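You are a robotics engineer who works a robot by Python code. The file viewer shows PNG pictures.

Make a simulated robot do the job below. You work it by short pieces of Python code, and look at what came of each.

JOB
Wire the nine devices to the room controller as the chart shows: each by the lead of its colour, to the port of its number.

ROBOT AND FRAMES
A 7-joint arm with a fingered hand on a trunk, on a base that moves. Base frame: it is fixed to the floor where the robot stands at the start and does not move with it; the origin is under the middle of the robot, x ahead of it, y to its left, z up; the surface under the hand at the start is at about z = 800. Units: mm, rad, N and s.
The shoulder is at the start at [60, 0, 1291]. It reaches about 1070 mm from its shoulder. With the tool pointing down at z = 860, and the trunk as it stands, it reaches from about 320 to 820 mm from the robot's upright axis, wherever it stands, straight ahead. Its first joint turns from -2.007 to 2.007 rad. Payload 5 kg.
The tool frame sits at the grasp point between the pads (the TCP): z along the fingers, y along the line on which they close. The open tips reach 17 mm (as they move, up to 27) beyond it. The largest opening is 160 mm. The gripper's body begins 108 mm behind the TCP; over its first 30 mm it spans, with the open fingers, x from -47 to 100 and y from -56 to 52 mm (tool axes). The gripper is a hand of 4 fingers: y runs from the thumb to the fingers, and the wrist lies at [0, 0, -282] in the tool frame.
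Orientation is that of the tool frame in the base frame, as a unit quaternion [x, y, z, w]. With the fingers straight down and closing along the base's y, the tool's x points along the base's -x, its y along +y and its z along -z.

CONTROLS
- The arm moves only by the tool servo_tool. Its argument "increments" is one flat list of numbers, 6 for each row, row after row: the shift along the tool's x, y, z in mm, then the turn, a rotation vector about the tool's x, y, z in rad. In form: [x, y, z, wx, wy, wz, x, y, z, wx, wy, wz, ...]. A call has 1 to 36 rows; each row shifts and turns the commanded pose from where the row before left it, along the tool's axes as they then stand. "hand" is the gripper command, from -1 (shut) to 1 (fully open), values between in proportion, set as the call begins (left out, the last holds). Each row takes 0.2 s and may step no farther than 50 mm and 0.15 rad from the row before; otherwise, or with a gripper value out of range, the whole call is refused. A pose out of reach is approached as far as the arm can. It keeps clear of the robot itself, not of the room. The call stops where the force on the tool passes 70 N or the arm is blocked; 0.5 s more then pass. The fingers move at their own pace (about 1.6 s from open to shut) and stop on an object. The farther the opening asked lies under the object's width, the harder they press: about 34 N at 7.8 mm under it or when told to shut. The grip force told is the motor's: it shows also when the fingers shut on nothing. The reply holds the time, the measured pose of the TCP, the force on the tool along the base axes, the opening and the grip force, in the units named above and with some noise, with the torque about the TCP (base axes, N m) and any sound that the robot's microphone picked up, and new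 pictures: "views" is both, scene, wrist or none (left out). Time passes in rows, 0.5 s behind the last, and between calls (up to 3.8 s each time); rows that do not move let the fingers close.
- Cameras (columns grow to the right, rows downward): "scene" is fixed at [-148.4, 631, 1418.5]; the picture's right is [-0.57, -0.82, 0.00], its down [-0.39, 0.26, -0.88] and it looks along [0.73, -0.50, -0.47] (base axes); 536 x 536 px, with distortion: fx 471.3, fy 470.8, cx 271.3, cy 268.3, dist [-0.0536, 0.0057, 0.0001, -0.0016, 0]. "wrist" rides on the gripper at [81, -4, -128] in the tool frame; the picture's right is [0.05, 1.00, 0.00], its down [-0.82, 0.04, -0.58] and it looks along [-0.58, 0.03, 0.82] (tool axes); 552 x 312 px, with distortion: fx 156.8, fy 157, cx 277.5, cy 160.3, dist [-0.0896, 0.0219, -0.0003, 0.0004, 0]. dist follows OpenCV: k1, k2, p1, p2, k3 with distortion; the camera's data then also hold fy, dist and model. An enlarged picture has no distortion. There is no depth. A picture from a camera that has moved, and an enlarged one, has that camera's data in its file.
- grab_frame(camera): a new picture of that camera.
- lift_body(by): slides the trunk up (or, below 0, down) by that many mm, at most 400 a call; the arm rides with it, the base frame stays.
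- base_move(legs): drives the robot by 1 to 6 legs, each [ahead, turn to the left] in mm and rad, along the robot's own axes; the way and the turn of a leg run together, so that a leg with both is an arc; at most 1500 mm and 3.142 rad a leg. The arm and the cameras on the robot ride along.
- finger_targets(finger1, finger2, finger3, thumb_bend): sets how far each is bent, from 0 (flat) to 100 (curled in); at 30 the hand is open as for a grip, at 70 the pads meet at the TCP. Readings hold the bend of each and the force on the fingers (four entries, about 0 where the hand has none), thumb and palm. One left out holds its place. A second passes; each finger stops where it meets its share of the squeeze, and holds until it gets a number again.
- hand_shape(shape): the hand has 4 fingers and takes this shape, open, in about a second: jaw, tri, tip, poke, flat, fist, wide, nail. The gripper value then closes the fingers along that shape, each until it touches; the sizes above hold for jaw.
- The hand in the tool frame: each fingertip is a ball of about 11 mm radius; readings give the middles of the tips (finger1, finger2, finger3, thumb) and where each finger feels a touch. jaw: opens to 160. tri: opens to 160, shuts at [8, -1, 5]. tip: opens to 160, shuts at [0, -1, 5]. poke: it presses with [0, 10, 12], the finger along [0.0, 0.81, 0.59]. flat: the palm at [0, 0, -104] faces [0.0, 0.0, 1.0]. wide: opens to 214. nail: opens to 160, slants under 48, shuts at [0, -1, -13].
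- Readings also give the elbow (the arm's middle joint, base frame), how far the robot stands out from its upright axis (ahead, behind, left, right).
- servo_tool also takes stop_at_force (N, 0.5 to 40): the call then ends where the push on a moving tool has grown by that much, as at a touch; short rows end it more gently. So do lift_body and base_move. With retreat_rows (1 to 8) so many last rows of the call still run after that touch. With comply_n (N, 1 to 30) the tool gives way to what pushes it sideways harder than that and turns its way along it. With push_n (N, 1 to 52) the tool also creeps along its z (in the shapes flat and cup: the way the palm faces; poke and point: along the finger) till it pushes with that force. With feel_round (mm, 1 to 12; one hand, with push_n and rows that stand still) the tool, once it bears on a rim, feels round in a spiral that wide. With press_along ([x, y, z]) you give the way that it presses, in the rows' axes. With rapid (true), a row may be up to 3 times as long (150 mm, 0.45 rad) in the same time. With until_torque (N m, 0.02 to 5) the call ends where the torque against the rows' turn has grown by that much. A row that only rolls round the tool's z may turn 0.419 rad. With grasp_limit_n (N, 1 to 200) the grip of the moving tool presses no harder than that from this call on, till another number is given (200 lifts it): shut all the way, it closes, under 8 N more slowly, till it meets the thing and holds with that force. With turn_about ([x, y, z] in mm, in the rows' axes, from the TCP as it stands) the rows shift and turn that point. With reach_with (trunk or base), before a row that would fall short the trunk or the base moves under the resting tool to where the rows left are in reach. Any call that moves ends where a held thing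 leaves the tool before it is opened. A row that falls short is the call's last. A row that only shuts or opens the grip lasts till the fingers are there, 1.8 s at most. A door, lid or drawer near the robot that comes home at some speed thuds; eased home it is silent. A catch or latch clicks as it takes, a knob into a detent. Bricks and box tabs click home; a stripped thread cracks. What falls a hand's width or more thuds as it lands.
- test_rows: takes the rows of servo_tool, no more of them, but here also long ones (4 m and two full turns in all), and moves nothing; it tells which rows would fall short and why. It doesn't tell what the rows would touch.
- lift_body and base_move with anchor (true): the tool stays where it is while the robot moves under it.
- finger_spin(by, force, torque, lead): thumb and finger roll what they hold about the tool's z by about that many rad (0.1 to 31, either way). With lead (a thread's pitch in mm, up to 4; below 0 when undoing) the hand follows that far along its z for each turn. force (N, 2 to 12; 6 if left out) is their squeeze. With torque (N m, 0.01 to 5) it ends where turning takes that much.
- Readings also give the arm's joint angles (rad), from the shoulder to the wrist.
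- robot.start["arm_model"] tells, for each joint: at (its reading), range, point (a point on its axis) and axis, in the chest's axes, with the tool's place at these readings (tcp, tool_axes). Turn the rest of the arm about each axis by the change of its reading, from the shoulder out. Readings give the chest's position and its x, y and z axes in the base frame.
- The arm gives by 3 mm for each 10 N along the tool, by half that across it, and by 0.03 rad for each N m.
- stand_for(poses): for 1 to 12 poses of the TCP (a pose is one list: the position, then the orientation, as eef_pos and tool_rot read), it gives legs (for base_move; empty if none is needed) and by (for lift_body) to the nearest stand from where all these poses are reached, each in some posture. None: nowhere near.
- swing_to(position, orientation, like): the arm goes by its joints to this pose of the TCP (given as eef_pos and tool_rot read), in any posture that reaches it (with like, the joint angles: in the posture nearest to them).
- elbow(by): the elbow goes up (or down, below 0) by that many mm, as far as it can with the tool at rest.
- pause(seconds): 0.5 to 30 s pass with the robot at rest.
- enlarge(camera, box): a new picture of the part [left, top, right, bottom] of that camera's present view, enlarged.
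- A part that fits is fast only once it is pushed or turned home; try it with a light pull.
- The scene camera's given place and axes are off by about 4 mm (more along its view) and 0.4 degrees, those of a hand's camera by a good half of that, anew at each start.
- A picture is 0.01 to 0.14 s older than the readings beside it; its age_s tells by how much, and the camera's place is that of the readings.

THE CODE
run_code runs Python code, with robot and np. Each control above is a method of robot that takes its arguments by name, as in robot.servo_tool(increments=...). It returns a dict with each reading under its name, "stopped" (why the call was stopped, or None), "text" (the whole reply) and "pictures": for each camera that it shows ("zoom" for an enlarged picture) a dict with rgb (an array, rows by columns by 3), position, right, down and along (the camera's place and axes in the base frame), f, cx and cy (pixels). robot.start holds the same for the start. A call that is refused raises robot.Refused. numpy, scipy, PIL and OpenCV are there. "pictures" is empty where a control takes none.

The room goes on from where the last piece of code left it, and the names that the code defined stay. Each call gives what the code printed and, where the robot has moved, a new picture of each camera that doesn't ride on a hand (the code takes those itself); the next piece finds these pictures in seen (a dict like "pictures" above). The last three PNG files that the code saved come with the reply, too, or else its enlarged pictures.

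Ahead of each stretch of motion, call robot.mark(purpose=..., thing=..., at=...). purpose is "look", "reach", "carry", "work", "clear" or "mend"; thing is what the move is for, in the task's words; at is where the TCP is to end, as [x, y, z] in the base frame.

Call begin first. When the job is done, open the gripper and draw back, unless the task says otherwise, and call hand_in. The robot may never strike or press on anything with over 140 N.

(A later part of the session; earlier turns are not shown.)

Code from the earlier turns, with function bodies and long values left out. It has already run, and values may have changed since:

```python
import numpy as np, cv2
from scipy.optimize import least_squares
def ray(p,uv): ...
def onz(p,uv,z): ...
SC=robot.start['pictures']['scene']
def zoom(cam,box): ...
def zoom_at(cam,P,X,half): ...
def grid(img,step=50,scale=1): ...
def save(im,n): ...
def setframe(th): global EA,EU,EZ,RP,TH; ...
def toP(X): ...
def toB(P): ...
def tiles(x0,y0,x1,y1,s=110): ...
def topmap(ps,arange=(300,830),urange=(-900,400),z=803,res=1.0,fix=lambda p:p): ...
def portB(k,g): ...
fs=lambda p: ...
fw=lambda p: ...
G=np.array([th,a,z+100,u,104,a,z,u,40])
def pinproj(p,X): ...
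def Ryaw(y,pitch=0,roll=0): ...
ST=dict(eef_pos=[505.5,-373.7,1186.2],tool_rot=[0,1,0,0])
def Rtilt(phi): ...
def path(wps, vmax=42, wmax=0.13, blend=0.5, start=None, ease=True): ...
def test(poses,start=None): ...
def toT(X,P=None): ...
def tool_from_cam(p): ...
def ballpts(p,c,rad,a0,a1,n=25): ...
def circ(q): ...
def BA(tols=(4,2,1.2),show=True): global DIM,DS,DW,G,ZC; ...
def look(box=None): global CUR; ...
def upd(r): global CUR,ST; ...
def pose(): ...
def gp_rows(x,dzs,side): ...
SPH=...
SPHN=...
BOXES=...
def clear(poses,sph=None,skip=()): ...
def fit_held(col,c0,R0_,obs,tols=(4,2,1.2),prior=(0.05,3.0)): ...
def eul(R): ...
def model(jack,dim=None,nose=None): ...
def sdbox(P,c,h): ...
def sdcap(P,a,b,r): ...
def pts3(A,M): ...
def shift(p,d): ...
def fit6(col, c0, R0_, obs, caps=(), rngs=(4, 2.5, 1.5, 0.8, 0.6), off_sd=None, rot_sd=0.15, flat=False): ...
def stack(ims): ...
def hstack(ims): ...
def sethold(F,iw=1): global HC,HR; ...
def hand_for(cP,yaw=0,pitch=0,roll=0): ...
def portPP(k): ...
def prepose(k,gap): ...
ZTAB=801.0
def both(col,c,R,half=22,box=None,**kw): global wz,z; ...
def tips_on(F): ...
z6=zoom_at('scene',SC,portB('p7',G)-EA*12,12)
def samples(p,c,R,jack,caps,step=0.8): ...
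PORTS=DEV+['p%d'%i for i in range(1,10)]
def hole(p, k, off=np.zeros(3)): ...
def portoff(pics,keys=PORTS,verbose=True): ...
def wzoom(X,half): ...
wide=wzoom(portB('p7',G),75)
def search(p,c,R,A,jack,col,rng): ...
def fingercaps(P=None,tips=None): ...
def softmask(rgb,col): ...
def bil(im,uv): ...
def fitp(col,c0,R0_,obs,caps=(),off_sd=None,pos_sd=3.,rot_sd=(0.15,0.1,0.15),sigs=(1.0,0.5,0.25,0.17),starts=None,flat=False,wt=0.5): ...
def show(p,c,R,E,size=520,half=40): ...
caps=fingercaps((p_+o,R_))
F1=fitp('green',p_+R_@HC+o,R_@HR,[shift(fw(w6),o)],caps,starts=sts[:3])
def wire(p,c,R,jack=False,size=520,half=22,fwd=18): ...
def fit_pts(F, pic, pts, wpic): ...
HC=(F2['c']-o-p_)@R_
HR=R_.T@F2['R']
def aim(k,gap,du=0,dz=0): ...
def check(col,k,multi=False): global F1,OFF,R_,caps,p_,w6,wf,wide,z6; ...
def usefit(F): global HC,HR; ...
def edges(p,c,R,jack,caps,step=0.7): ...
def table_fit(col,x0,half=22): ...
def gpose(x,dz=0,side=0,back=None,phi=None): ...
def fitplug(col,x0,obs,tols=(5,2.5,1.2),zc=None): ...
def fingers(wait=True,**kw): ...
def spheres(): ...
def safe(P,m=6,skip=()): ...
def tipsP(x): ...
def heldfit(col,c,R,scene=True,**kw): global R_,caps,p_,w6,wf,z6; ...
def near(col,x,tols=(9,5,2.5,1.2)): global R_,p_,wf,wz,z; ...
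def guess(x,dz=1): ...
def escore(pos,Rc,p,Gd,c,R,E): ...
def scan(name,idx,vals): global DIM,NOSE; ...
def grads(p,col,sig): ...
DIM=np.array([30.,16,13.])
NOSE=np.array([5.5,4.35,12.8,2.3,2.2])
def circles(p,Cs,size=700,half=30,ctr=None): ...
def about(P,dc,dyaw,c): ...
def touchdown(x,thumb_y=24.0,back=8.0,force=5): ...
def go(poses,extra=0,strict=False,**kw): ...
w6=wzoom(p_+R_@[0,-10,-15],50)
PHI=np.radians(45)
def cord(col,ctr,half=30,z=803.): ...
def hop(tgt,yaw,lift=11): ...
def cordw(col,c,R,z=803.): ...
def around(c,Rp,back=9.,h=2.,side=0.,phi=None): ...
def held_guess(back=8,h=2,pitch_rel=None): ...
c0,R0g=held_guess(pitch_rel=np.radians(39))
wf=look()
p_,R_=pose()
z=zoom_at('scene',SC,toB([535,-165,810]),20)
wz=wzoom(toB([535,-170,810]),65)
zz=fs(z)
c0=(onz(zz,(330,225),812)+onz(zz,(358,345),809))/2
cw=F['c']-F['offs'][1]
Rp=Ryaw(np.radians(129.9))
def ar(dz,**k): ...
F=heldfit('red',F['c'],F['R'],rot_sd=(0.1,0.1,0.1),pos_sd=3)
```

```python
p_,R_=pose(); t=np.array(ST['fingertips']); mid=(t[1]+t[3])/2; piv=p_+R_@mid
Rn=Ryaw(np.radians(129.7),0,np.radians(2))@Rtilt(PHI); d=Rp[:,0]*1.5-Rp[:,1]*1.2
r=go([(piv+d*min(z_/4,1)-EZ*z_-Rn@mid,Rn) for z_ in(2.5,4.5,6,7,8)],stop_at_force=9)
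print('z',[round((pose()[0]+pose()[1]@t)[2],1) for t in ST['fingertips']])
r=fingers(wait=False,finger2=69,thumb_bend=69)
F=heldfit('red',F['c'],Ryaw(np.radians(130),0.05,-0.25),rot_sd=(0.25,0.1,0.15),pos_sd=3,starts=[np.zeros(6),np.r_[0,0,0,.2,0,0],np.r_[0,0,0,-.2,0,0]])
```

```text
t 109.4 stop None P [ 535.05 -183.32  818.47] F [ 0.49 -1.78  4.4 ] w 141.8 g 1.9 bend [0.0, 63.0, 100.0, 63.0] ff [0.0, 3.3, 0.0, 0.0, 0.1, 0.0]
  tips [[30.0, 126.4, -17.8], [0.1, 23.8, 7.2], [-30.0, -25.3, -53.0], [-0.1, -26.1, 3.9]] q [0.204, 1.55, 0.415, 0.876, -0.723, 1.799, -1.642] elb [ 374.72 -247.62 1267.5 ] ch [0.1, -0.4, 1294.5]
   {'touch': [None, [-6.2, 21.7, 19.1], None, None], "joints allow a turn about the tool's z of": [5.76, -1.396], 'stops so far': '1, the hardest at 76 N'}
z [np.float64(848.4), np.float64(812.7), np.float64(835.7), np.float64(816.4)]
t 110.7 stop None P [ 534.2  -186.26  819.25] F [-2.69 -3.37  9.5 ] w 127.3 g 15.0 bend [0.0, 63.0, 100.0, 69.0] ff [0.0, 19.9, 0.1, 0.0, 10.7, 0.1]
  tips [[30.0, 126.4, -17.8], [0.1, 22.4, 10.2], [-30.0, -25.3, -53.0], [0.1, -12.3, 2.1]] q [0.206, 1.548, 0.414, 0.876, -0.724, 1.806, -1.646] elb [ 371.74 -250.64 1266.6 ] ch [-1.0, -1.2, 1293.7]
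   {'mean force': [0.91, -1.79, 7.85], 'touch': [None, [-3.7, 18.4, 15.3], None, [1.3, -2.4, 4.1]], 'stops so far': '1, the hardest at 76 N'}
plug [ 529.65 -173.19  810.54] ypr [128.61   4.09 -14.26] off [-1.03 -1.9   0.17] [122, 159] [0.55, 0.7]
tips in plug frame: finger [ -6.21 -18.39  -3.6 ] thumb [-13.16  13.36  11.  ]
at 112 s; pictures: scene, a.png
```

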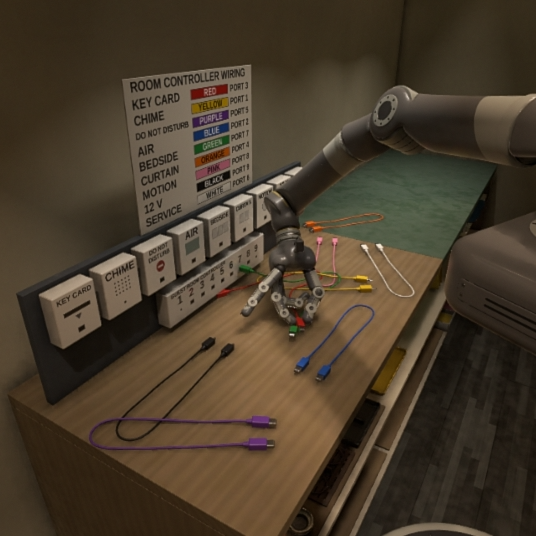

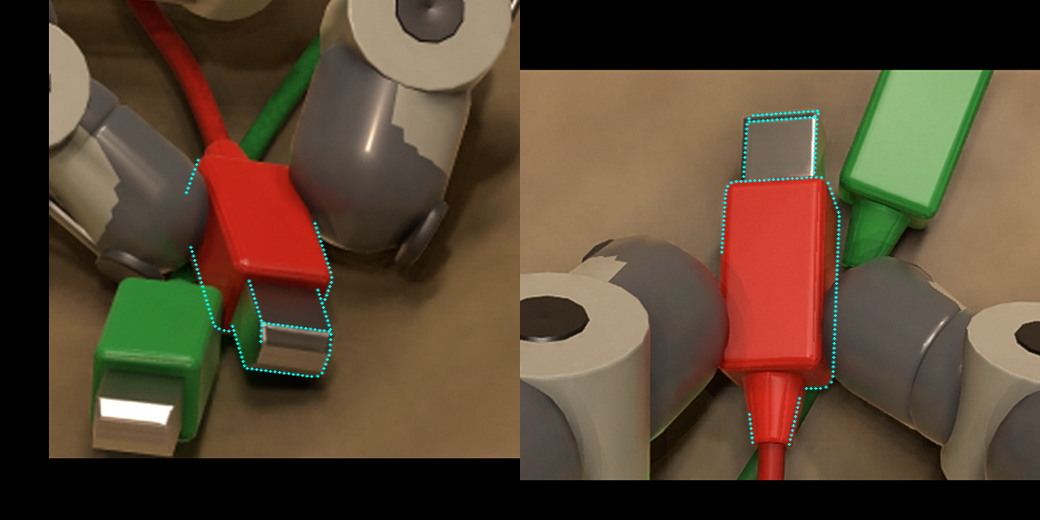

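```python
p_,R_=pose(); sethold(F)
r=go([(p_+EZ*2.5,R_),(p_+EZ*4,R_)])
r=fingers(wait=False,finger2=73)
p_,R_=pose(); c0,R0g=held_guess()
F=heldfit('red',c0,R0g,rot_sd=(0.25,0.1,0.2),pos_sd=3,starts=[np.zeros(6),np.r_[0,0,0,.15,0,0],np.r_[0,0,0,-.2,0,0]])
```

```text
t 112.3 stop stopped in row 2: the held thing left the tool; the commanded pose is now the measured one P [ 535.44 -186.42  821.01] F [ 0.05 -0.36  1.1 ] w 131.5 g 2.9 bend [0.0, 65.0, 100.0, 65.0] ff [0.1, 3.3, 0.0, 0.0, 2.9, 0.0]
  tips [[30.0, 126.4, -17.8], [0.0, 19.0, 9.8], [-30.0, -25.3, -53.0], [0.3, -16.5, 0.6]] q [0.206, 1.548, 0.415, 0.876, -0.723, 1.805, -1.646] elb [ 371.74 -250.64 1266.6 ] ch [0.1, -0.4, 1294.7]
   {'touch': [None, [-1.4, 11.7, 9.4], None, [1.7, -5.8, 3.1]], "joints allow a turn about the tool's z of": [5.76, -1.396], 'stops so far': '1, the hardest at 76 N', 'stopped in row 2': 'the held thing left the tool; the commanded pose is now the measured one'}
Traceback (most recent call last):
  File "code81", line 3, in <module>
    r=go([(p_+EZ*2.5,R_),(p_+EZ*4,R_)])
  File "code63", line 7, in go
    if 'as much as was asked' not in r['stopped']: raise RuntimeError('STOPPED: '+r['stopped'])
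                                                   ^^^^^^^^^^^^^^^^^^^^^^^^^^^^^^^^^^^^^^^^^^^^
RuntimeError: STOPPED: stopped in row 2: the held thing left the tool; the commanded pose is now the measured one
at 113 s; pictures: scene
```

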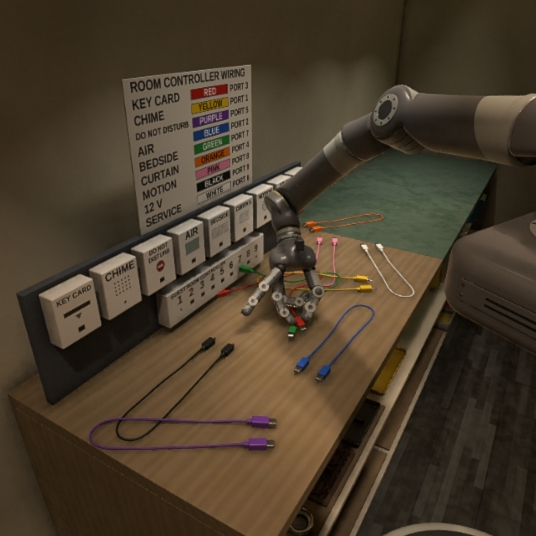

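```python
p_,R_=pose()
F=heldfit('red',p_+R_@HC,R_@HR,rot_sd=(0.25,0.1,0.2),pos_sd=3,starts=[np.zeros(6),np.r_[0,0,0,.2,0,0],np.r_[0,0,0,.3,0,.1]]); i0=hstack(F['ims'])
```

```text
plug [ 529.37 -172.06  811.3 ] ypr [135.64   2.71  -1.88] off [ 0.82 -0.96  0.33] [135, 164] [0.69, 0.84]
tips in plug frame: finger [ -9.59 -12.67   2.82] thumb [-12.64  22.8   11.63]
at 113 s; pictures: a.png
```

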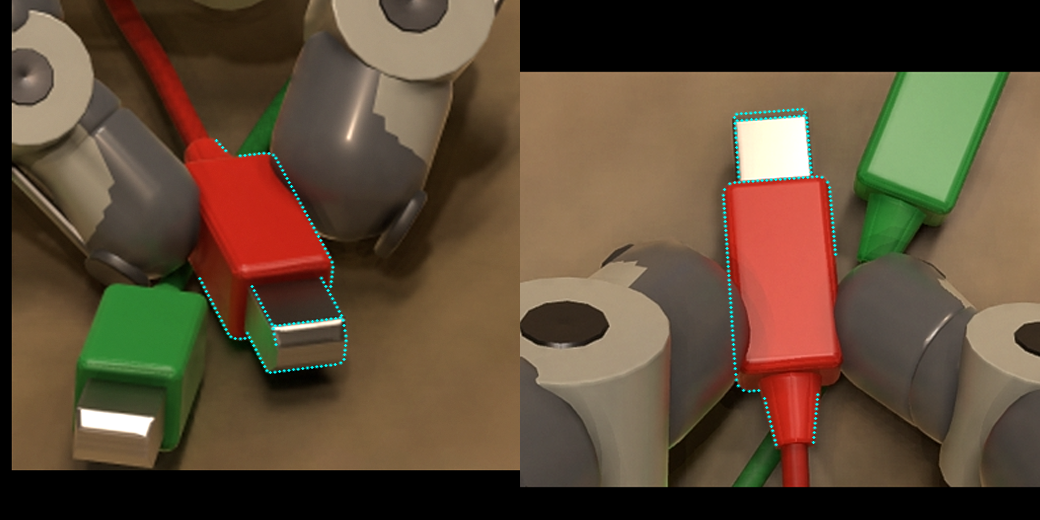

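```python
def ballfit(F,guess,rad,arcs):
    # arcs: per picture (a0,a1) of the free outline, degrees in the picture
    obs=[fs(z6),shift(fw(w6),F['offs'][1])]; C=np.array(guess,float)
    for rng in(3.,1.5,0.8):
        Q=[]
        for p,(a0,a1) in zip(obs,arcs):
            uv=pinproj(p,C[None])[0]; sc=np.linalg.norm(C-p['position'])/p['f']; g=cv2.GaussianBlur(p['rgb'].astype(np.float32),(0,0),1.0); q=[]
            for an in np.radians(np.linspace(a0,a1,24)):
                rs=np.arange((rad-rng)/sc,(rad+rng)/sc,0.5); xs=(uv[0]+rs*np.cos(an)).astype(np.float32); ys=(uv[1]+rs*np.sin(an)).astype(np.float32)
                v=cv2.remap(g,xs[None],ys[None],cv2.INTER_LINEAR)[0]; d=np.linalg.norm(v[4:]-v[:-4],axis=1); i=d.argmax()+2; q.append((xs[i],ys[i]))
            Q.append(ray(p,np.array(q)))
        C=least_squares(lambda C:np.concatenate([np.linalg.norm(np.cross(C-p['position'],q),axis=1)-rad for p,q in zip(obs,Q)]),C,loss='cauchy',f_scale=0.4).x
    return C
o=F['offs'][1]; cF,RF=F['c'],F['R']
Cf=ballfit(F,cF+RF@[-9,-17.5,2.5],10.2,[(-60,90),(150,270)]); Ct=ballfit(F,cF+RF@[-11,18,9],11.8,[(60,200),(-80,20)])
print((Cf-cF)@RF,(Ct-cF)@RF,Cf[2],Ct[2])
Cs=[(Cf,10.2),(Ct,11.8)]
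save(hstack([circles(fs(z6),Cs,half=36,size=600),circles(shift(fw(w6),o),Cs,half=36,size=600)]),'a.png')
```

```text
[ -7.88 -16.33   2.36] [-8.56 17.36  9.01] 814.5693091144899 820.1336501258502
at 113 s; pictures: a.png
```

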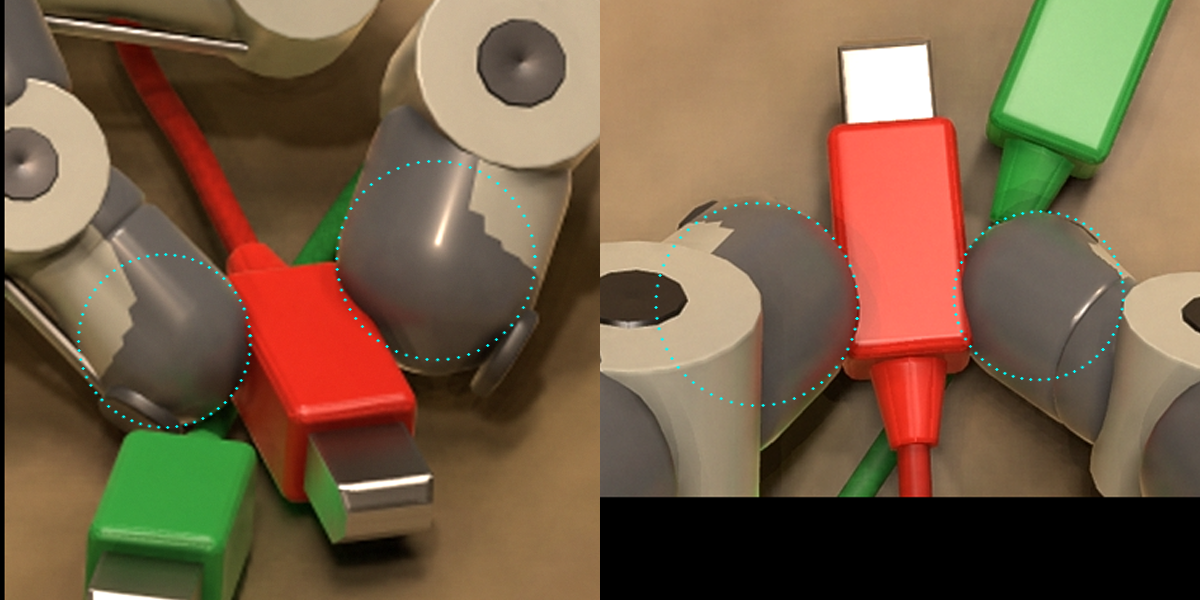

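```python
r=fingers(wait=False,finger2=73)
p_,R_=pose(); c0,R0g=held_guess(back=8,h=5)
F=heldfit('red',c0,R0g,rot_sd=(0.25,0.1,0.2),pos_sd=3,starts=[np.zeros(6),np.r_[0,0,0,.15,0,0],np.r_[0,0,0,-.2,0,0]])
cF,RF=F['c'],F['R']; o=F['offs'][1]
Cf=ballfit(F,p_+o+R_@ST['fingertips'][1],10.2,[(-60,90),(150,270)]); Ct=ballfit(F,p_+o+R_@ST['fingertips'][3],11.8,[(60,200),(-80,20)])
print((Cf-cF)@RF,(Ct-cF)@RF,Cf[2],Ct[2])
```

```text
t 113.8 stop None P [ 534.82 -185.31  820.07] F [-0.62 -0.37  0.6 ] w 136.4 g 8.2 bend [0.0, 68.0, 100.0, 66.0] ff [0.0, 8.2, 0.0, 0.0, 8.6, 0.0]
  tips [[30.0, 126.4, -17.8], [0.1, 14.1, 9.9], [-30.0, -25.3, -53.0], [-0.6, -20.6, 4.2]] q [0.206, 1.548, 0.415, 0.876, -0.723, 1.805, -1.646] elb [ 371.74 -250.64 1266.6 ] ch [0.1, -0.4, 1294.8]
   {'mean force': [0.0, 0.04, 0.9], 'touch': [None, [-1.3, 5.9, 9.3], None, [0.9, -11.2, 5.3]], 'stops so far': '1, the hardest at 76 N'}
plug [ 524.15 -178.95  812.3 ] ypr [134.19   2.6   -1.49] off [ 0.23 -0.93  0.5 ] [119, 151] [0.64, 0.95]
tips in plug frame: finger [ -6.85 -17.11   0.14] thumb [-8.98 17.56  5.6 ]
[ -6.84 -16.47   1.96] [-7.97 17.35  6.82] 814.9940806705787 819.0206142978702
at 114 s; pictures: scene, a.png
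```

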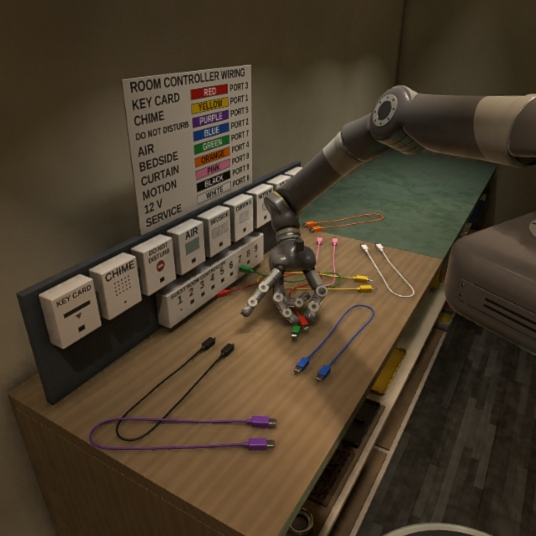

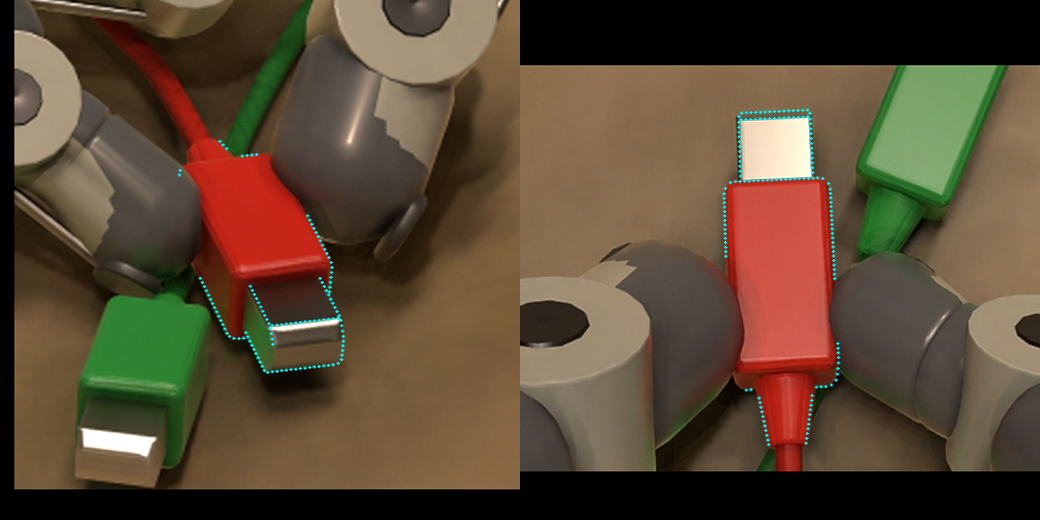

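```python
sethold(F)
r=fingers(wait=False,finger2=76,thumb_bend=73)
p_,R_=pose(); c0,R0g=held_guess(back=7.5,h=3)
F=heldfit('red',c0,R0g,rot_sd=(0.25,0.1,0.2),pos_sd=3,starts=[np.zeros(6),np.r_[0,0,0,.15,0,0],np.r_[0,0,0,-.2,0,0]])
```

```text
t 114.7 stop None P [ 535.01 -185.41  820.59] F [-0.53 -0.42  2.7 ] w 128.7 g 12.7 bend [0.0, 64.0, 100.0, 70.0] ff [0.0, 13.0, 0.0, 0.0, 12.1, 0.0]
  tips [[30.0, 126.4, -17.8], [0.9, 21.8, 9.8], [-30.0, -25.3, -53.0], [0.2, -12.5, 4.1]] q [0.206, 1.548, 0.415, 0.876, -0.723, 1.806, -1.646] elb [ 371.89 -247.28 1268.9 ] ch [0.0, -0.4, 1294.8]
   {'mean force': [0.08, -0.83, 1.48], 'touch': [None, [-1.4, 14.2, 11.0], None, [0.8, -2.9, 6.1]], 'stops so far': '1, the hardest at 76 N'}
plug [ 529.51 -174.35  812.  ] ypr [137.89   2.04   2.9 ] off [ 0.35 -0.92  0.28] [121, 146] [0.69, 0.87]
tips in plug frame: finger [ -7.94 -17.37   2.5 ] thumb [-7.83 17.29  5.35]
at 115 s; pictures: scene, a.png
```

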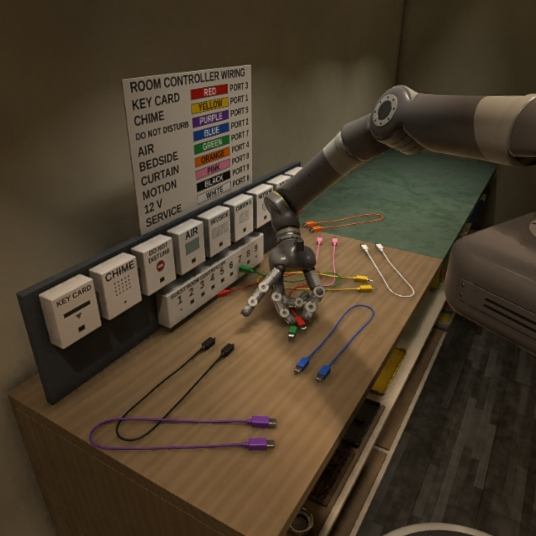

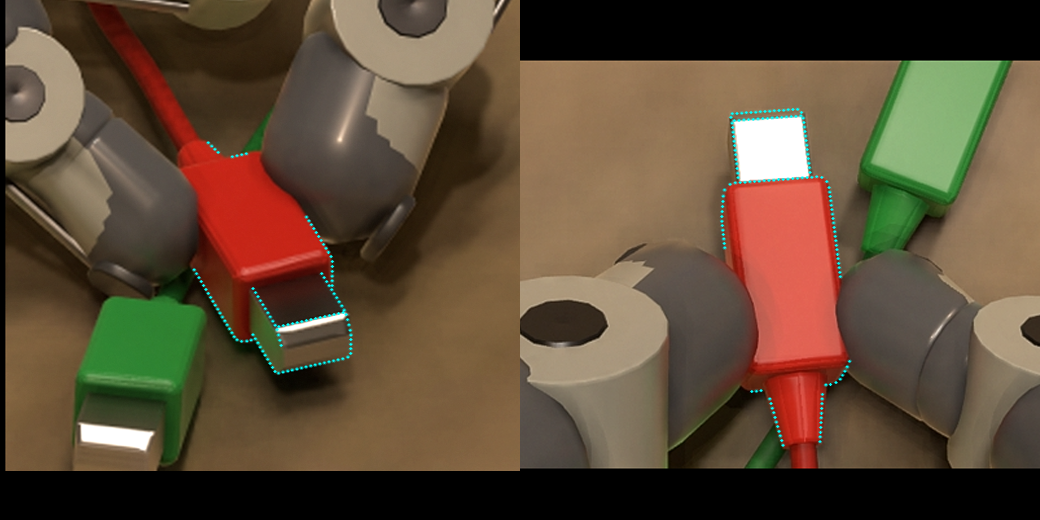

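```python
sethold(F); p_,R_=pose(); cP=toP(p_+R_@HC); y0=np.radians(eul(R_@HR)[0]); OFF=np.zeros(3)
robot.mark(purpose='carry',thing='red lead, first plug, to port 3',at=[float(x) for x in prepose('p3',-13)[0]])
Pc=safe(path([(p_+EZ*22,R_),hand_for([600,-145,846],np.radians(50)),hand_for(portPP('p3')-[70,0,0],0),prepose('p3',7)],vmax=30,wmax=0.13))
r=go(Pc)
def check(col,k,multi=False,rot_sd=(0.12,0.04,0.1),pos_sd=1.2):
    global p_,R_,wf,wide,w6,z6,OFF,F1,caps
    wf=look(); p_,R_=pose(); wide=wzoom(portB(k,G),75 if k[0]=='p' else 130); OFF,n=portoff([fw(wide)],keys=PORTS)
    w6=wzoom(p_+R_@HC+EA*6,56); z6=zoom_at('scene',SC,portB(k,G)-EA*14,12); caps=fingercaps((p_+OFF,R_))
    F1=fitp(col,p_+R_@HC+OFF,R_@HR,[shift(fw(w6),OFF)],caps,starts=[np.zeros(6),np.r_[0,0,0,.08,0,0],np.r_[0,0,0,-.08,0,0],np.r_[R_@HR[:,0]*1.2,0,0,0],np.r_[-R_@HR[:,0]*1.2,0,0,0]] if multi else None,pos_sd=pos_sd,rot_sd=rot_sd)
    jack=col in('yellow','black'); tl=DIM[0]/2+NOSE[2]
    print('ypr',eul(F1['R']),F1['n'],F1['q'],'tip',toP(F1['c']+F1['R'][:,0]*tl)-portPP(k),' predicted',toP(p_+OFF+R_@(HC+HR[:,0]*tl))-portPP(k),eul(R_@HR))
    F1['offs']=np.array([OFF,OFF]); tips_on(F1)
    save(hstack([wire(fs(z6),F1['c'],F1['R'],jack),show(shift(fw(w6),OFF),F1['c']+F1['R'][:,0]*4,F1['R'],(F1['E'][0][0]-[4,0,0],),half=34)]),'a.png')
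check('red','p3',multi=True)
```

```text
{'panel': (28.7, 'thtip', 21), 'table': (15.2, 'f2tip', 0)}
t 119.9 stop None P [ 715.92 -116.05  853.99] F [-0.76  0.03  0.2 ] w 128.3 g 11.3 bend [0.0, 64.0, 100.0, 70.0] ff [0.0, 11.8, 0.0, 0.0, 11.8, 0.0]
  tips [[30.5, 125.8, -16.0], [0.9, 21.8, 9.8], [-30.0, -25.3, -53.0], [0.2, -12.5, 4.1]] q [0.66, 1.798, 1.121, 1.878, 0.611, -1.117, 0.188] elb [ 252.78 -346.5  1192.8 ] ch [0.1, -0.4, 1294.9]
   {'touch': [None, [-0.6, 13.0, 9.8], None, [1.4, -2.7, 6.6]], "joints allow a turn about the tool's z of": [0.175, -6.283], 'stops so far': '1, the hardest at 76 N'}
holes [('p1', np.float64(1.06)), ('p2', np.float64(1.01)), ('p3', np.float64(1.01)), ('p4', np.float64(1.01))] off [-0.    1.06  0.16] res [-0.04 -0.28  0.05  0.01  0.    0.   -0.01  0.2 ]
ypr [ 0.98  0.87 -0.37] [143] [0.7] tip [-6.37 -2.17  0.02]  predicted [-6.55 -2.56  0.28] [ 0.26  0.11 -0.16]
tips in plug frame: finger [ -8.38 -17.31   2.22] thumb [-7.87 17.33  5.22]
at 120 s; pictures: scene, a.png
```

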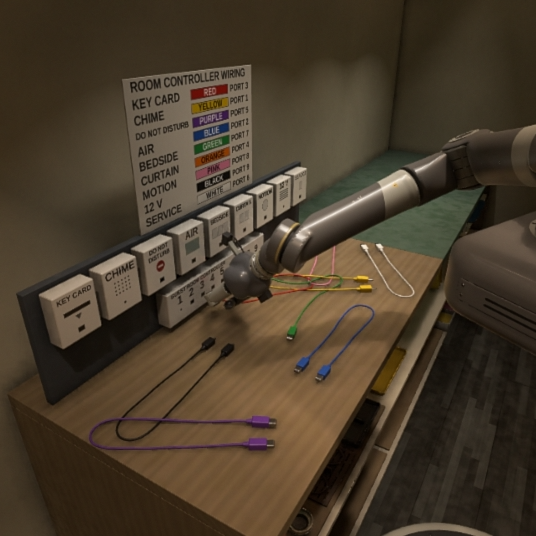

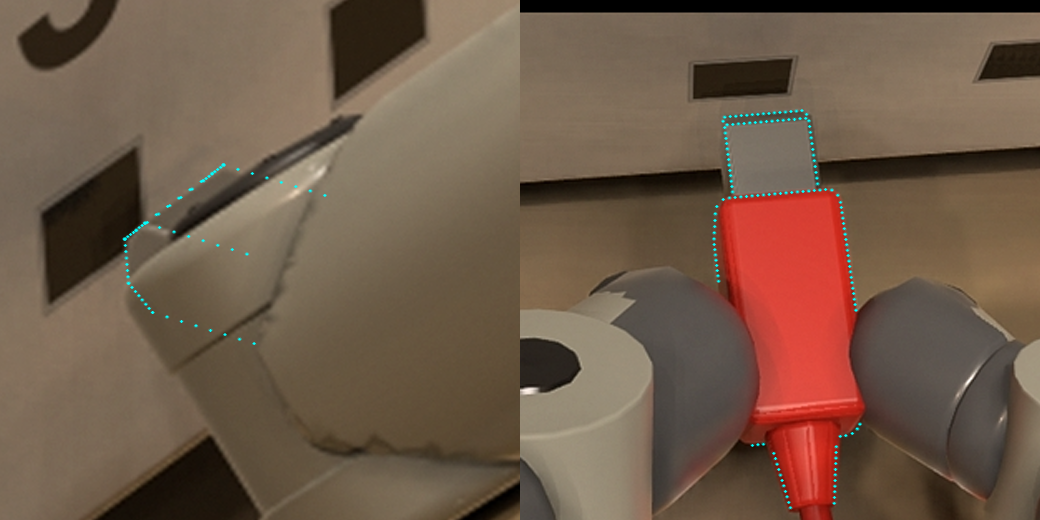

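```python
usefit(F1)
robot.mark(purpose='work',thing='red lead, plug into port 3',at=[float(x) for x in aim('p3',-12.8)[0]])
r=go([aim('p3',g) for g in(5.3,4.3,3,1.5,0,-2,-4,-6)],stop_at_force=5)
check('red','p3')
```

```text
t 122.3 stop stopped in row 8: the force on the tool changed by as much as was asked; the commanded pose now lies on the row's line, as far along as the tool got P [ 724.4  -112.71  854.11] F [-1.71  0.36  0.7 ] w 128.4 g 12.3 bend [0.0, 64.0, 100.0, 70.0] ff [0.1, 12.7, 0.0, 0.0, 12.7, 0.1]
  tips [[30.5, 125.8, -16.0], [0.9, 21.8, 9.8], [-30.0, -25.3, -53.0], [0.2, -12.5, 4.1]] q [0.635, 1.817, 1.131, 1.85, 0.59, -1.136, 0.22] elb [ 259.78 -336.09 1183.4 ] ch [-0.1, -0.4, 1294.9]
   {'touch': [None, [-0.7, 13.2, 9.5], None, [1.0, -2.5, 6.6]], "joints allow a turn about the tool's z of": [0.175, -6.283], 'stops so far': '1, the hardest at 76 N', 'stopped in row 8': "the force on the tool changed by as much as was asked; the commanded pose now lies on the row's line, as far along as the tool got"}
holes [('p2', np.float64(1.0)), ('p4', np.float64(1.01))] off [ 2.01  0.54 -0.99] res [ 0.01 -0.03 -0.01  0.02]
ypr [ 0.45 -0.5   0.75] [103] [0.85] tip [3.95 0.12 0.12]  predicted [ 4.17 -0.33 -0.15] [-0.42 -0.35 -0.33]
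tips in plug frame: finger [ -8.42 -17.17   2.37] thumb [-7.38 17.52  4.71]
at 122 s; pictures: scene, a.png
```

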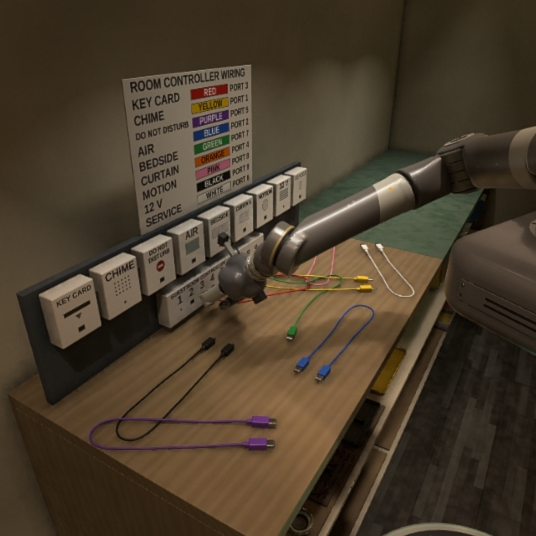

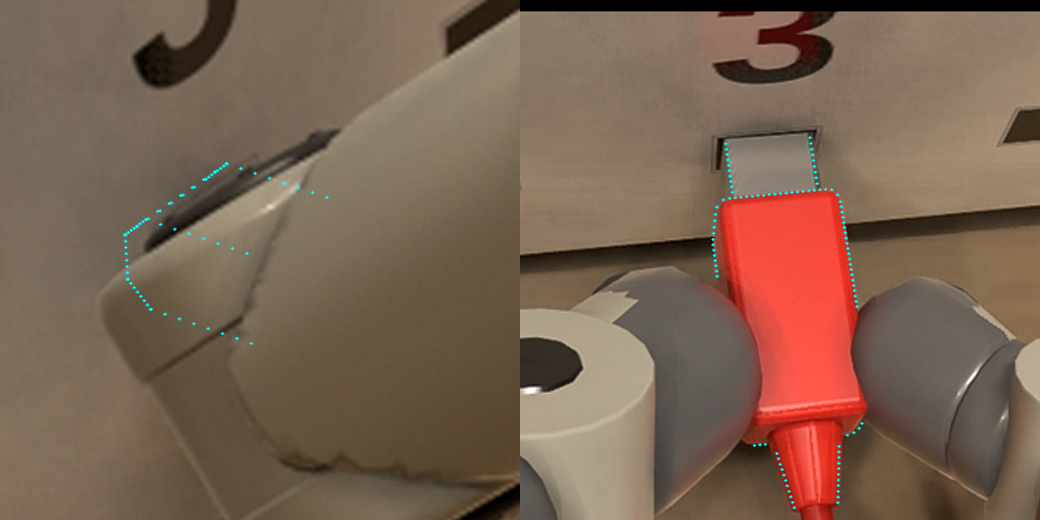

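```python
import inspect
print(BOXES); print(DIM,NOSE,HC,eul(R_@HR),OFF)
print(ST['text'])
```

```text
{'panel': ([763, -660, 815], [900, 265, 1035]), 'board': ([793, -680, 700], [900, 300, 1060]), 'wall': ([805, -2000, 700], [1200, 800, 2000]), 'table': ([315, -2000, 0], [900, 330, 801])}
[30. 16. 13.] [ 5.5   4.35 12.8   2.3   2.2 ] [ 3.16  3.41 15.41] [-0.42 -0.35 -0.33] [ 1.59  1.34 -0.99]
time: 122.3
eef_pos: [705.1, 208.3, 853.4]
tool_rot: [0.903, 0.131, 0.406, -0.053]
contact_force: [-1.7, -0.4, 0.7]
moment: [-0.02, 0.0, 0.01]
gripper_width: 128.4
grip_force: 12.3
shape: fingers
bend: [0.0, 64.0, 100.0, 70.0]
finger forces: [0.1, 12.7, 0.0, 0.0, 12.7, 0.1]
fingertips: [[30.5, 125.8, -16.0], [0.9, 21.8, 9.8], [-30.0, -25.3, -53.0], [0.2, -12.5, 4.1]]
touch: [-, [-0.7, 13.2, 9.5], -, [1.0, -2.5, 6.6]]
joint angles: [0.635, 1.817, 1.131, 1.85, 0.59, -1.136, 0.22]
elbow: [378.2, -193.4, 1183.4]
joints allow a turn about the tool's z of: [0.175, -6.283]
trunk travel left (down, up): [-904.0, 86.0]
robot x, y, heading: [-0.4, 3.0, -0.005]
stands out: [764.0, 302.0, 345.0, 345.0]
chest position: [-0.1, -0.4, 1294.9]
chest axes: [[1.0, -0.0073, 0.0001], [0.0073, 1.0, 0.0], [-0.0001, 0.0, 1.0]]
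stops so far: 1, the hardest at 76 N
stopped in row 8: the force on the tool changed by as much as was asked; the commanded pose now lies on the row's line, as far along as the tool got
at 122 s; pictures: none, as the robot has not moved
```

```python
p0,R0=pose()
robot.mark(purpose='work',thing='red lead plug into controller port 3',at=list(p0+EA*14))
r=go([(p0+EA*d,R0) for d in (2,4,6,8,10,11.5,13,14.5)],stop_at_force=15)
print(r['text'][-400:])
check('red','p3')
```

```text
t 124.2 stop None P [ 735.76 -112.68  854.26] F [-10.55  -0.34   1.2 ] w 127.7 g 13.7 bend [0.0, 64.0, 100.0, 70.0] ff [0.0, 13.8, 0.0, 0.0, 14.0, 0.1]
  tips [[30.5, 125.8, -16.0], [0.9, 21.8, 9.8], [-30.0, -25.3, -53.0], [0.2, -12.5, 4.1]] q [0.609, 1.81, 1.138, 1.817, 0.607, -1.121, 0.211] elb [ 271.12 -331.26 1187.1 ] ch [-1.9, -0.9, 1295.1]
   {'touch': [None, [-0.5, 13.9, 8.9], None, [0.8, -2.9, 5.5]], "joints allow a turn about the tool's z of": [0.175, -6.283], 'heard': 'snap', 'stops so far': '1, the hardest at 76 N'}
.121, 0.211]
elbow: [386.4, -184.2, 1187.1]
joints allow a turn about the tool's z of: [0.175, -6.283]
trunk travel left (down, up): [-904.0, 86.0]
robot x, y, heading: [-0.4, 3.0, -0.005]
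stands out: [773.0, 302.0, 345.0, 345.0]
chest position: [-1.9, -0.9, 1295.1]
chest axes: [[1.0, -0.0072, 0.0007], [0.0072, 1.0, 0.0003], [-0.0007, -0.0003, 1.0]]
heard: snap
stops so far: 1, the hardest at 76 N
holes [('p2', np.float64(1.0)), ('p4', np.float64(1.01))] off [ 0.62  0.81 -0.81] res [ 0.   -0.   -0.01  0.  ]
ypr [ 0.29 -0.63  1.47] [65] [0.89] tip [12.91 -0.11 -0.03]  predicted [14.11 -0.04  0.04] [-0.45 -0.18 -0.21]
tips in plug frame: finger [ -7.38 -16.69   3.06] thumb [-6.4  18.02  5.03]
at 124 s; pictures: scene, a.png
```

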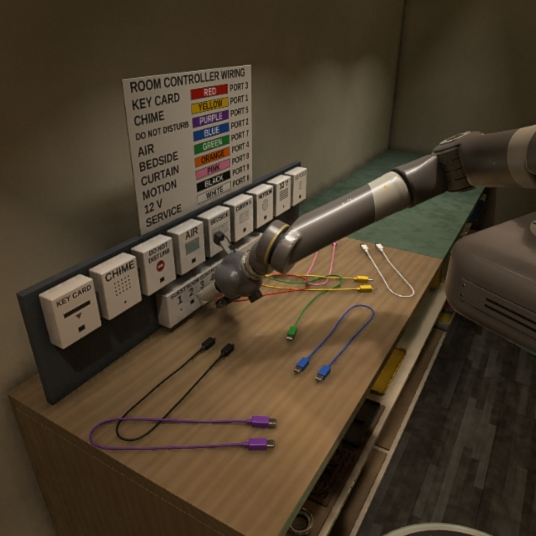

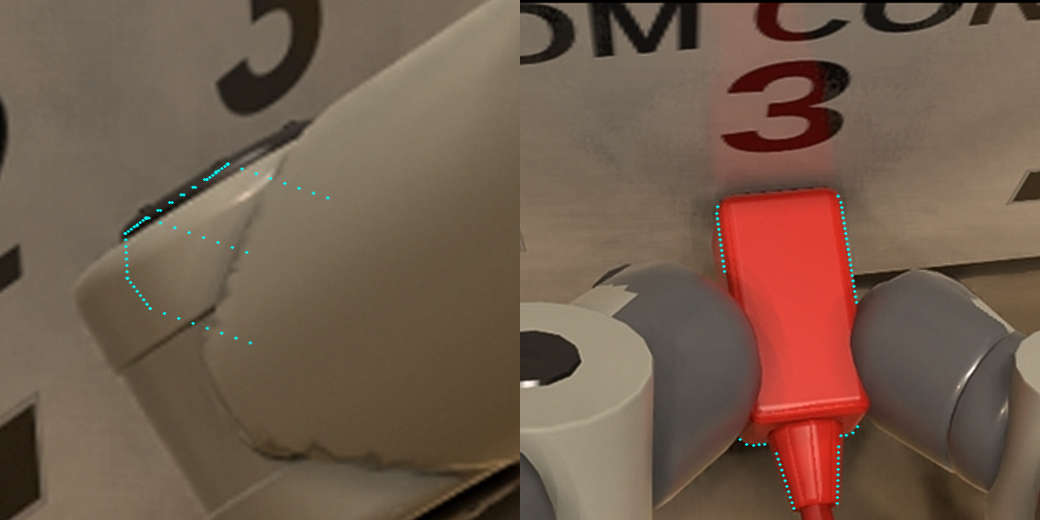

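```python
p1,R1=pose()
robot.mark(purpose='work',thing='light pull on red plug in port 3',at=list(p1-EA*6))
r=go([(p1-EA*d,R1) for d in (2.5,4.5,6)],extra=2)
check('red','p3')
```

```text
t 125.2 stop None P [ 735.39 -112.19  853.32] F [-0.36  0.17  2.7 ] w 127.9 g 12.1 bend [0.0, 64.0, 100.0, 70.0] ff [0.0, 13.0, 0.1, 0.1, 12.9, 0.0]
  tips [[30.5, 125.8, -16.0], [0.9, 21.8, 9.8], [-30.0, -25.3, -53.0], [0.2, -12.5, 4.1]] q [0.614, 1.812, 1.134, 1.822, 0.599, -1.122, 0.216] elb [ 266.25 -333.61 1186.2 ] ch [-0.5, 0.3, 1294.8]
   {'mean force': [-0.77, -0.74, 1.7], 'touch': [None, [-1.3, 13.9, 9.6], None, [1.3, -1.9, 5.2]], "joints allow a turn about the tool's z of": [0.175, -6.283], 'stops so far': '1, the hardest at 76 N'}
holes [('p2', np.float64(0.99)), ('p4', np.float64(1.01))] off [ 0.2   0.34 -0.13] res [ 0.    0.01 -0.   -0.01]
ypr [ 0.01 -0.87  0.61] [64] [0.86] tip [12.92 -0.13 -0.03]  predicted [13.34 -0.03 -0.08] [-0.45 -0.36 -0.34]
tips in plug frame: finger [ -8.08 -16.88   2.77] thumb [-7.26 17.8   5.18]
at 125 s; pictures: scene, a.png
```

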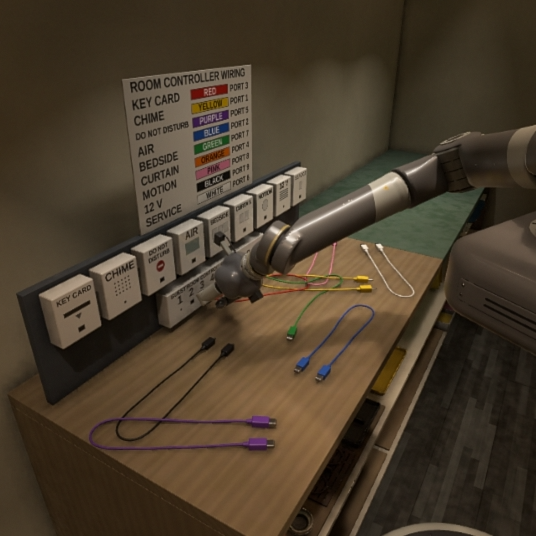

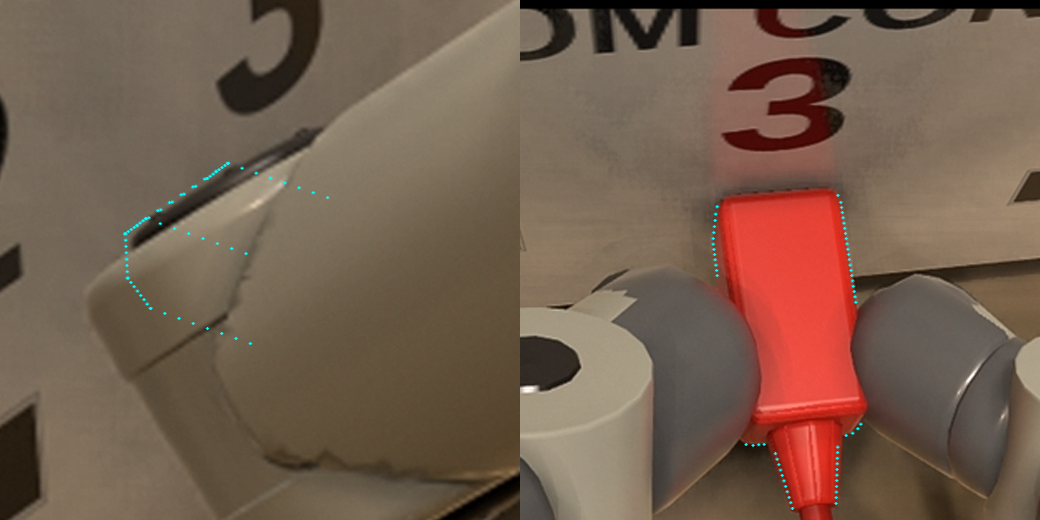

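```python
p1,R1=pose()
r=go([(p1-EA*d,R1) for d in (1.3,2.5)],extra=2)
check('red','p3')
```

```text
t 126.1 stop None P [ 734.03 -113.53  853.44] F [5.13 0.57 1.2 ] w 128.3 g 12.2 bend [0.0, 64.0, 100.0, 70.0] ff [0.1, 11.7, 0.1, 0.1, 12.2, 0.1]
  tips [[30.5, 125.8, -16.0], [0.9, 21.8, 9.8], [-30.0, -25.3, -53.0], [0.2, -12.5, 4.1]] q [0.618, 1.812, 1.133, 1.827, 0.592, -1.121, 0.218] elb [ 263.69 -335.05 1186.8 ] ch [0.0, 0.7, 1294.7]
   {'mean force': [3.87, 2.54, 1.41], 'touch': [None, [-1.6, 12.5, 9.5], None, [0.3, -1.9, 6.6]], "joints allow a turn about the tool's z of": [0.175, -6.283], 'stops so far': '1, the hardest at 76 N'}
holes [('p2', np.float64(1.0)), ('p4', np.float64(1.01))] off [ 0.66  1.36 -0.63] res [ 0.   -0.01 -0.01  0.01]
ypr [-0.13 -0.97  0.11] [67] [0.85] tip [12.61 -0.21 -0.16]  predicted [12.45 -0.28 -0.44] [-0.35 -0.4  -0.3 ]
tips in plug frame: finger [ -8.58 -17.22   2.43] thumb [-7.91 17.44  5.17]
at 126 s; pictures: scene, a.png
```

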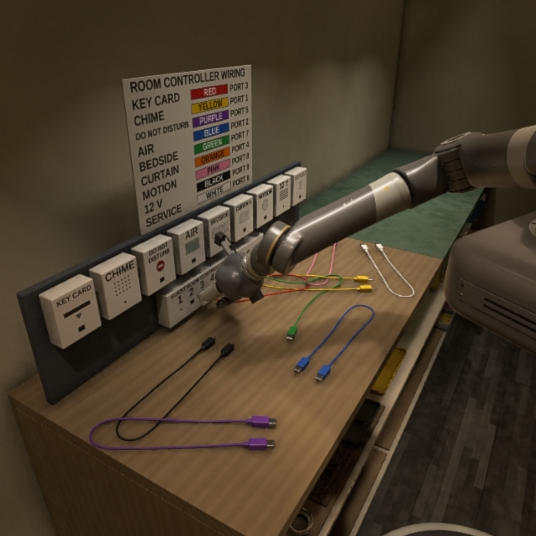

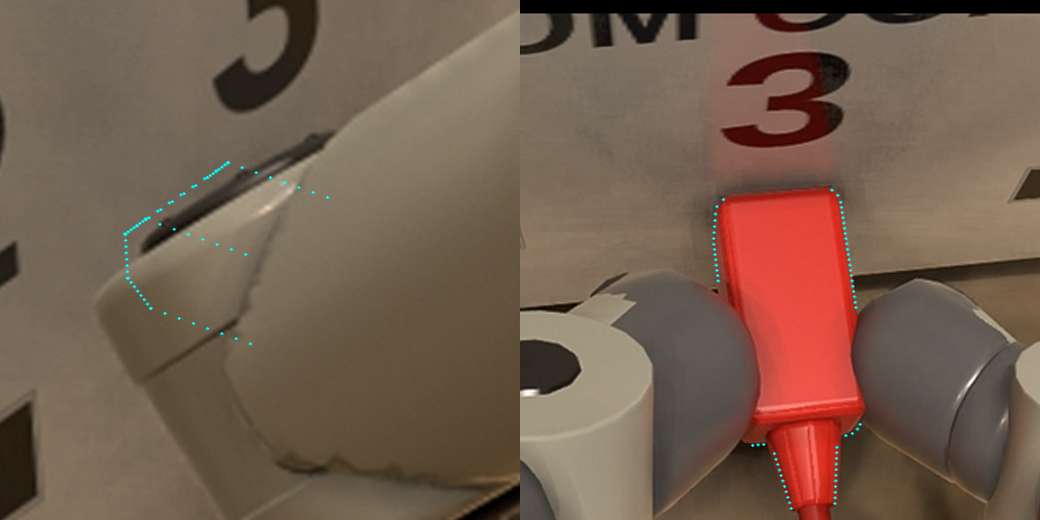

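```python
p1,R1=pose()
tg=p1-EA*60+EZ*60
robot.mark(purpose='clear',thing='red plug in port 3',at=list(tg))
fingers(finger2=61,thumb_bend=64.5)
p1,R1=pose()
P=path([(p1-EA*12+EZ*6,R1),(tg,R1)])
go(P)
TL=tiles(60,200,460,470)
save(topmap(TL,(330,830),(-850,330),res=1.0,fix=fs),'b.png')
wf=look(); save(cv2.resize(wf['rgb'],None,fx=2,fy=2),'a.png')
```

```text
t 127.2 stop None P [ 731.34 -113.04  852.77] F [-0.4   0.08 -0.4 ] w 140.9 g 0.1 bend [0.0, 61.0, 100.0, 64.0] ff [0.0, 0.0, 0.0, 0.0, 0.1, 0.0]
  tips [[30.5, 125.8, -16.0], [-0.4, 28.7, 7.0], [-30.0, -25.3, -53.0], [-0.3, -25.3, 3.8]] q [0.62, 1.812, 1.131, 1.831, 0.595, -1.124, 0.22] elb [ 263.77 -336.53 1184.1 ] ch [-0.4, 0.5, 1294.7]
   {'mean force': [1.18, 0.67, 0.35], 'stops so far': '1, the hardest at 76 N'}
t 128.5 stop None P [ 672.58 -113.27  913.08] F [ 0.38 -0.84 -0.5 ] w 140.8 g 0.1 bend [0.0, 61.0, 100.0, 64.0] ff [0.1, 0.0, 0.0, 0.0, 0.0, 0.1]
  tips [[30.5, 125.8, -16.0], [0.4, 28.6, 5.9], [-30.0, -25.3, -53.0], [-0.3, -25.3, 3.8]] q [0.75, 1.733, 1.155, 2.089, 0.681, -1.265, 0.262] elb [ 225.67 -363.69 1215.8 ] ch [0.2, -1.0, 1295.6]
   {"joints allow a turn about the tool's z of": [0.349, -6.283], 'stops so far': '1, the hardest at 76 N'}
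at 128 s; pictures: scene, b.png, a.png
```

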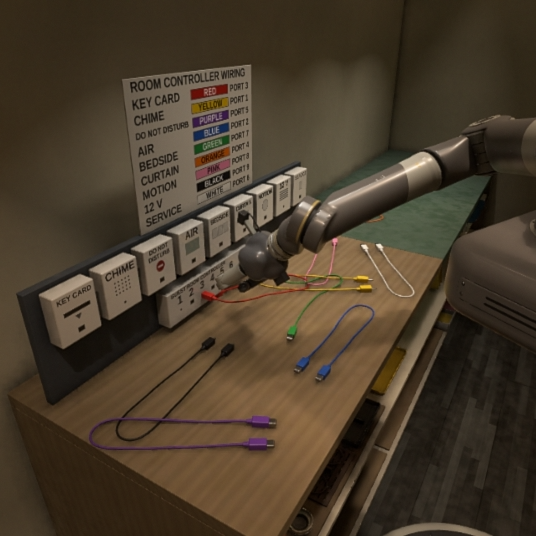

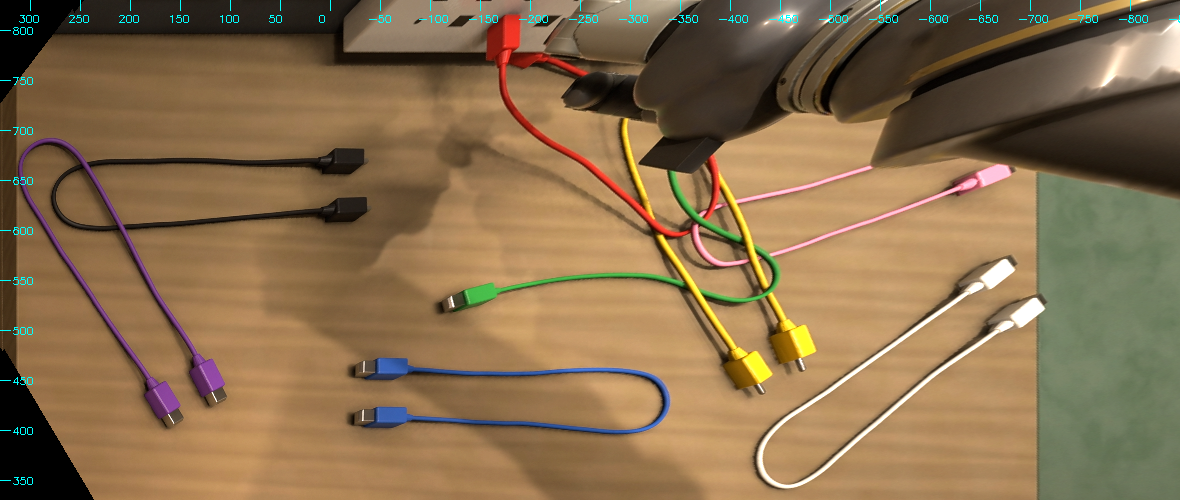

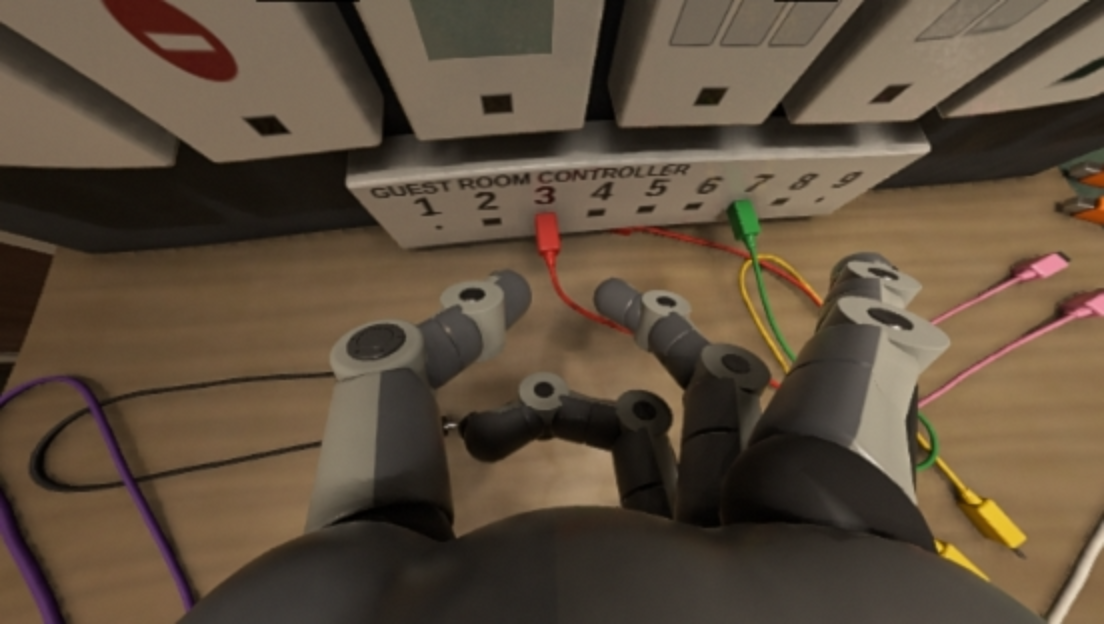

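```python
print(SPH,SPHN)
save(stack([hstack([zoom_at('scene',SC,toB([645,-15,807]),28)['rgb'],zoom_at('scene',SC,toB([670,-640,807]),28)['rgb']])]),'b.png')
save(hstack([zoom('wrist',[150,110,350,223])['rgb'],zoom('wrist',[352,80,552,193])['rgb']]),'a.png')
```

```text
[[  30.  125.  -14.   11.]
 [  30.  103.  -33.   14.]
 [  30.   76.  -63.   15.]
 [  30.   38. -105.   16.]
 [   0.   19.    7.   11.]
 [   0.   36.  -12.   13.]
 [   0.   54.  -52.   15.]
 [   0.  -19.    5.   13.]
 [   0.  -35.  -18.   15.]
 [   0.  -60.  -54.   18.]
 [ -30.  -24.  -52.   11.]
 [ -30.   -5.  -36.   13.]
 [ -30.   33.  -48.   14.]
 [  25.   25. -130.   28.]
 [ -25.   25. -130.   28.]
 [  25.  -30. -130.   28.]
 [ -25.  -30. -130.   28.]
 [  85.   -4. -132.   22.]
 [   0.    0. -190.   40.]
 [   0.    0. -240.   45.]
 [   0.    0. -282.   55.]] ['f1tip', 'f1dip', 'f1pip', 'f1base', 'f2tip', 'f2dip', 'f2pip', 'thtip', 'thdip', 'thpip', 'f3tip', 'f3dip', 'f3pip', 'palm', 'palm', 'palm', 'palm', 'cam', 'wr1', 'wr2', 'wr3']
at 128 s; pictures: b.png, a.png
```

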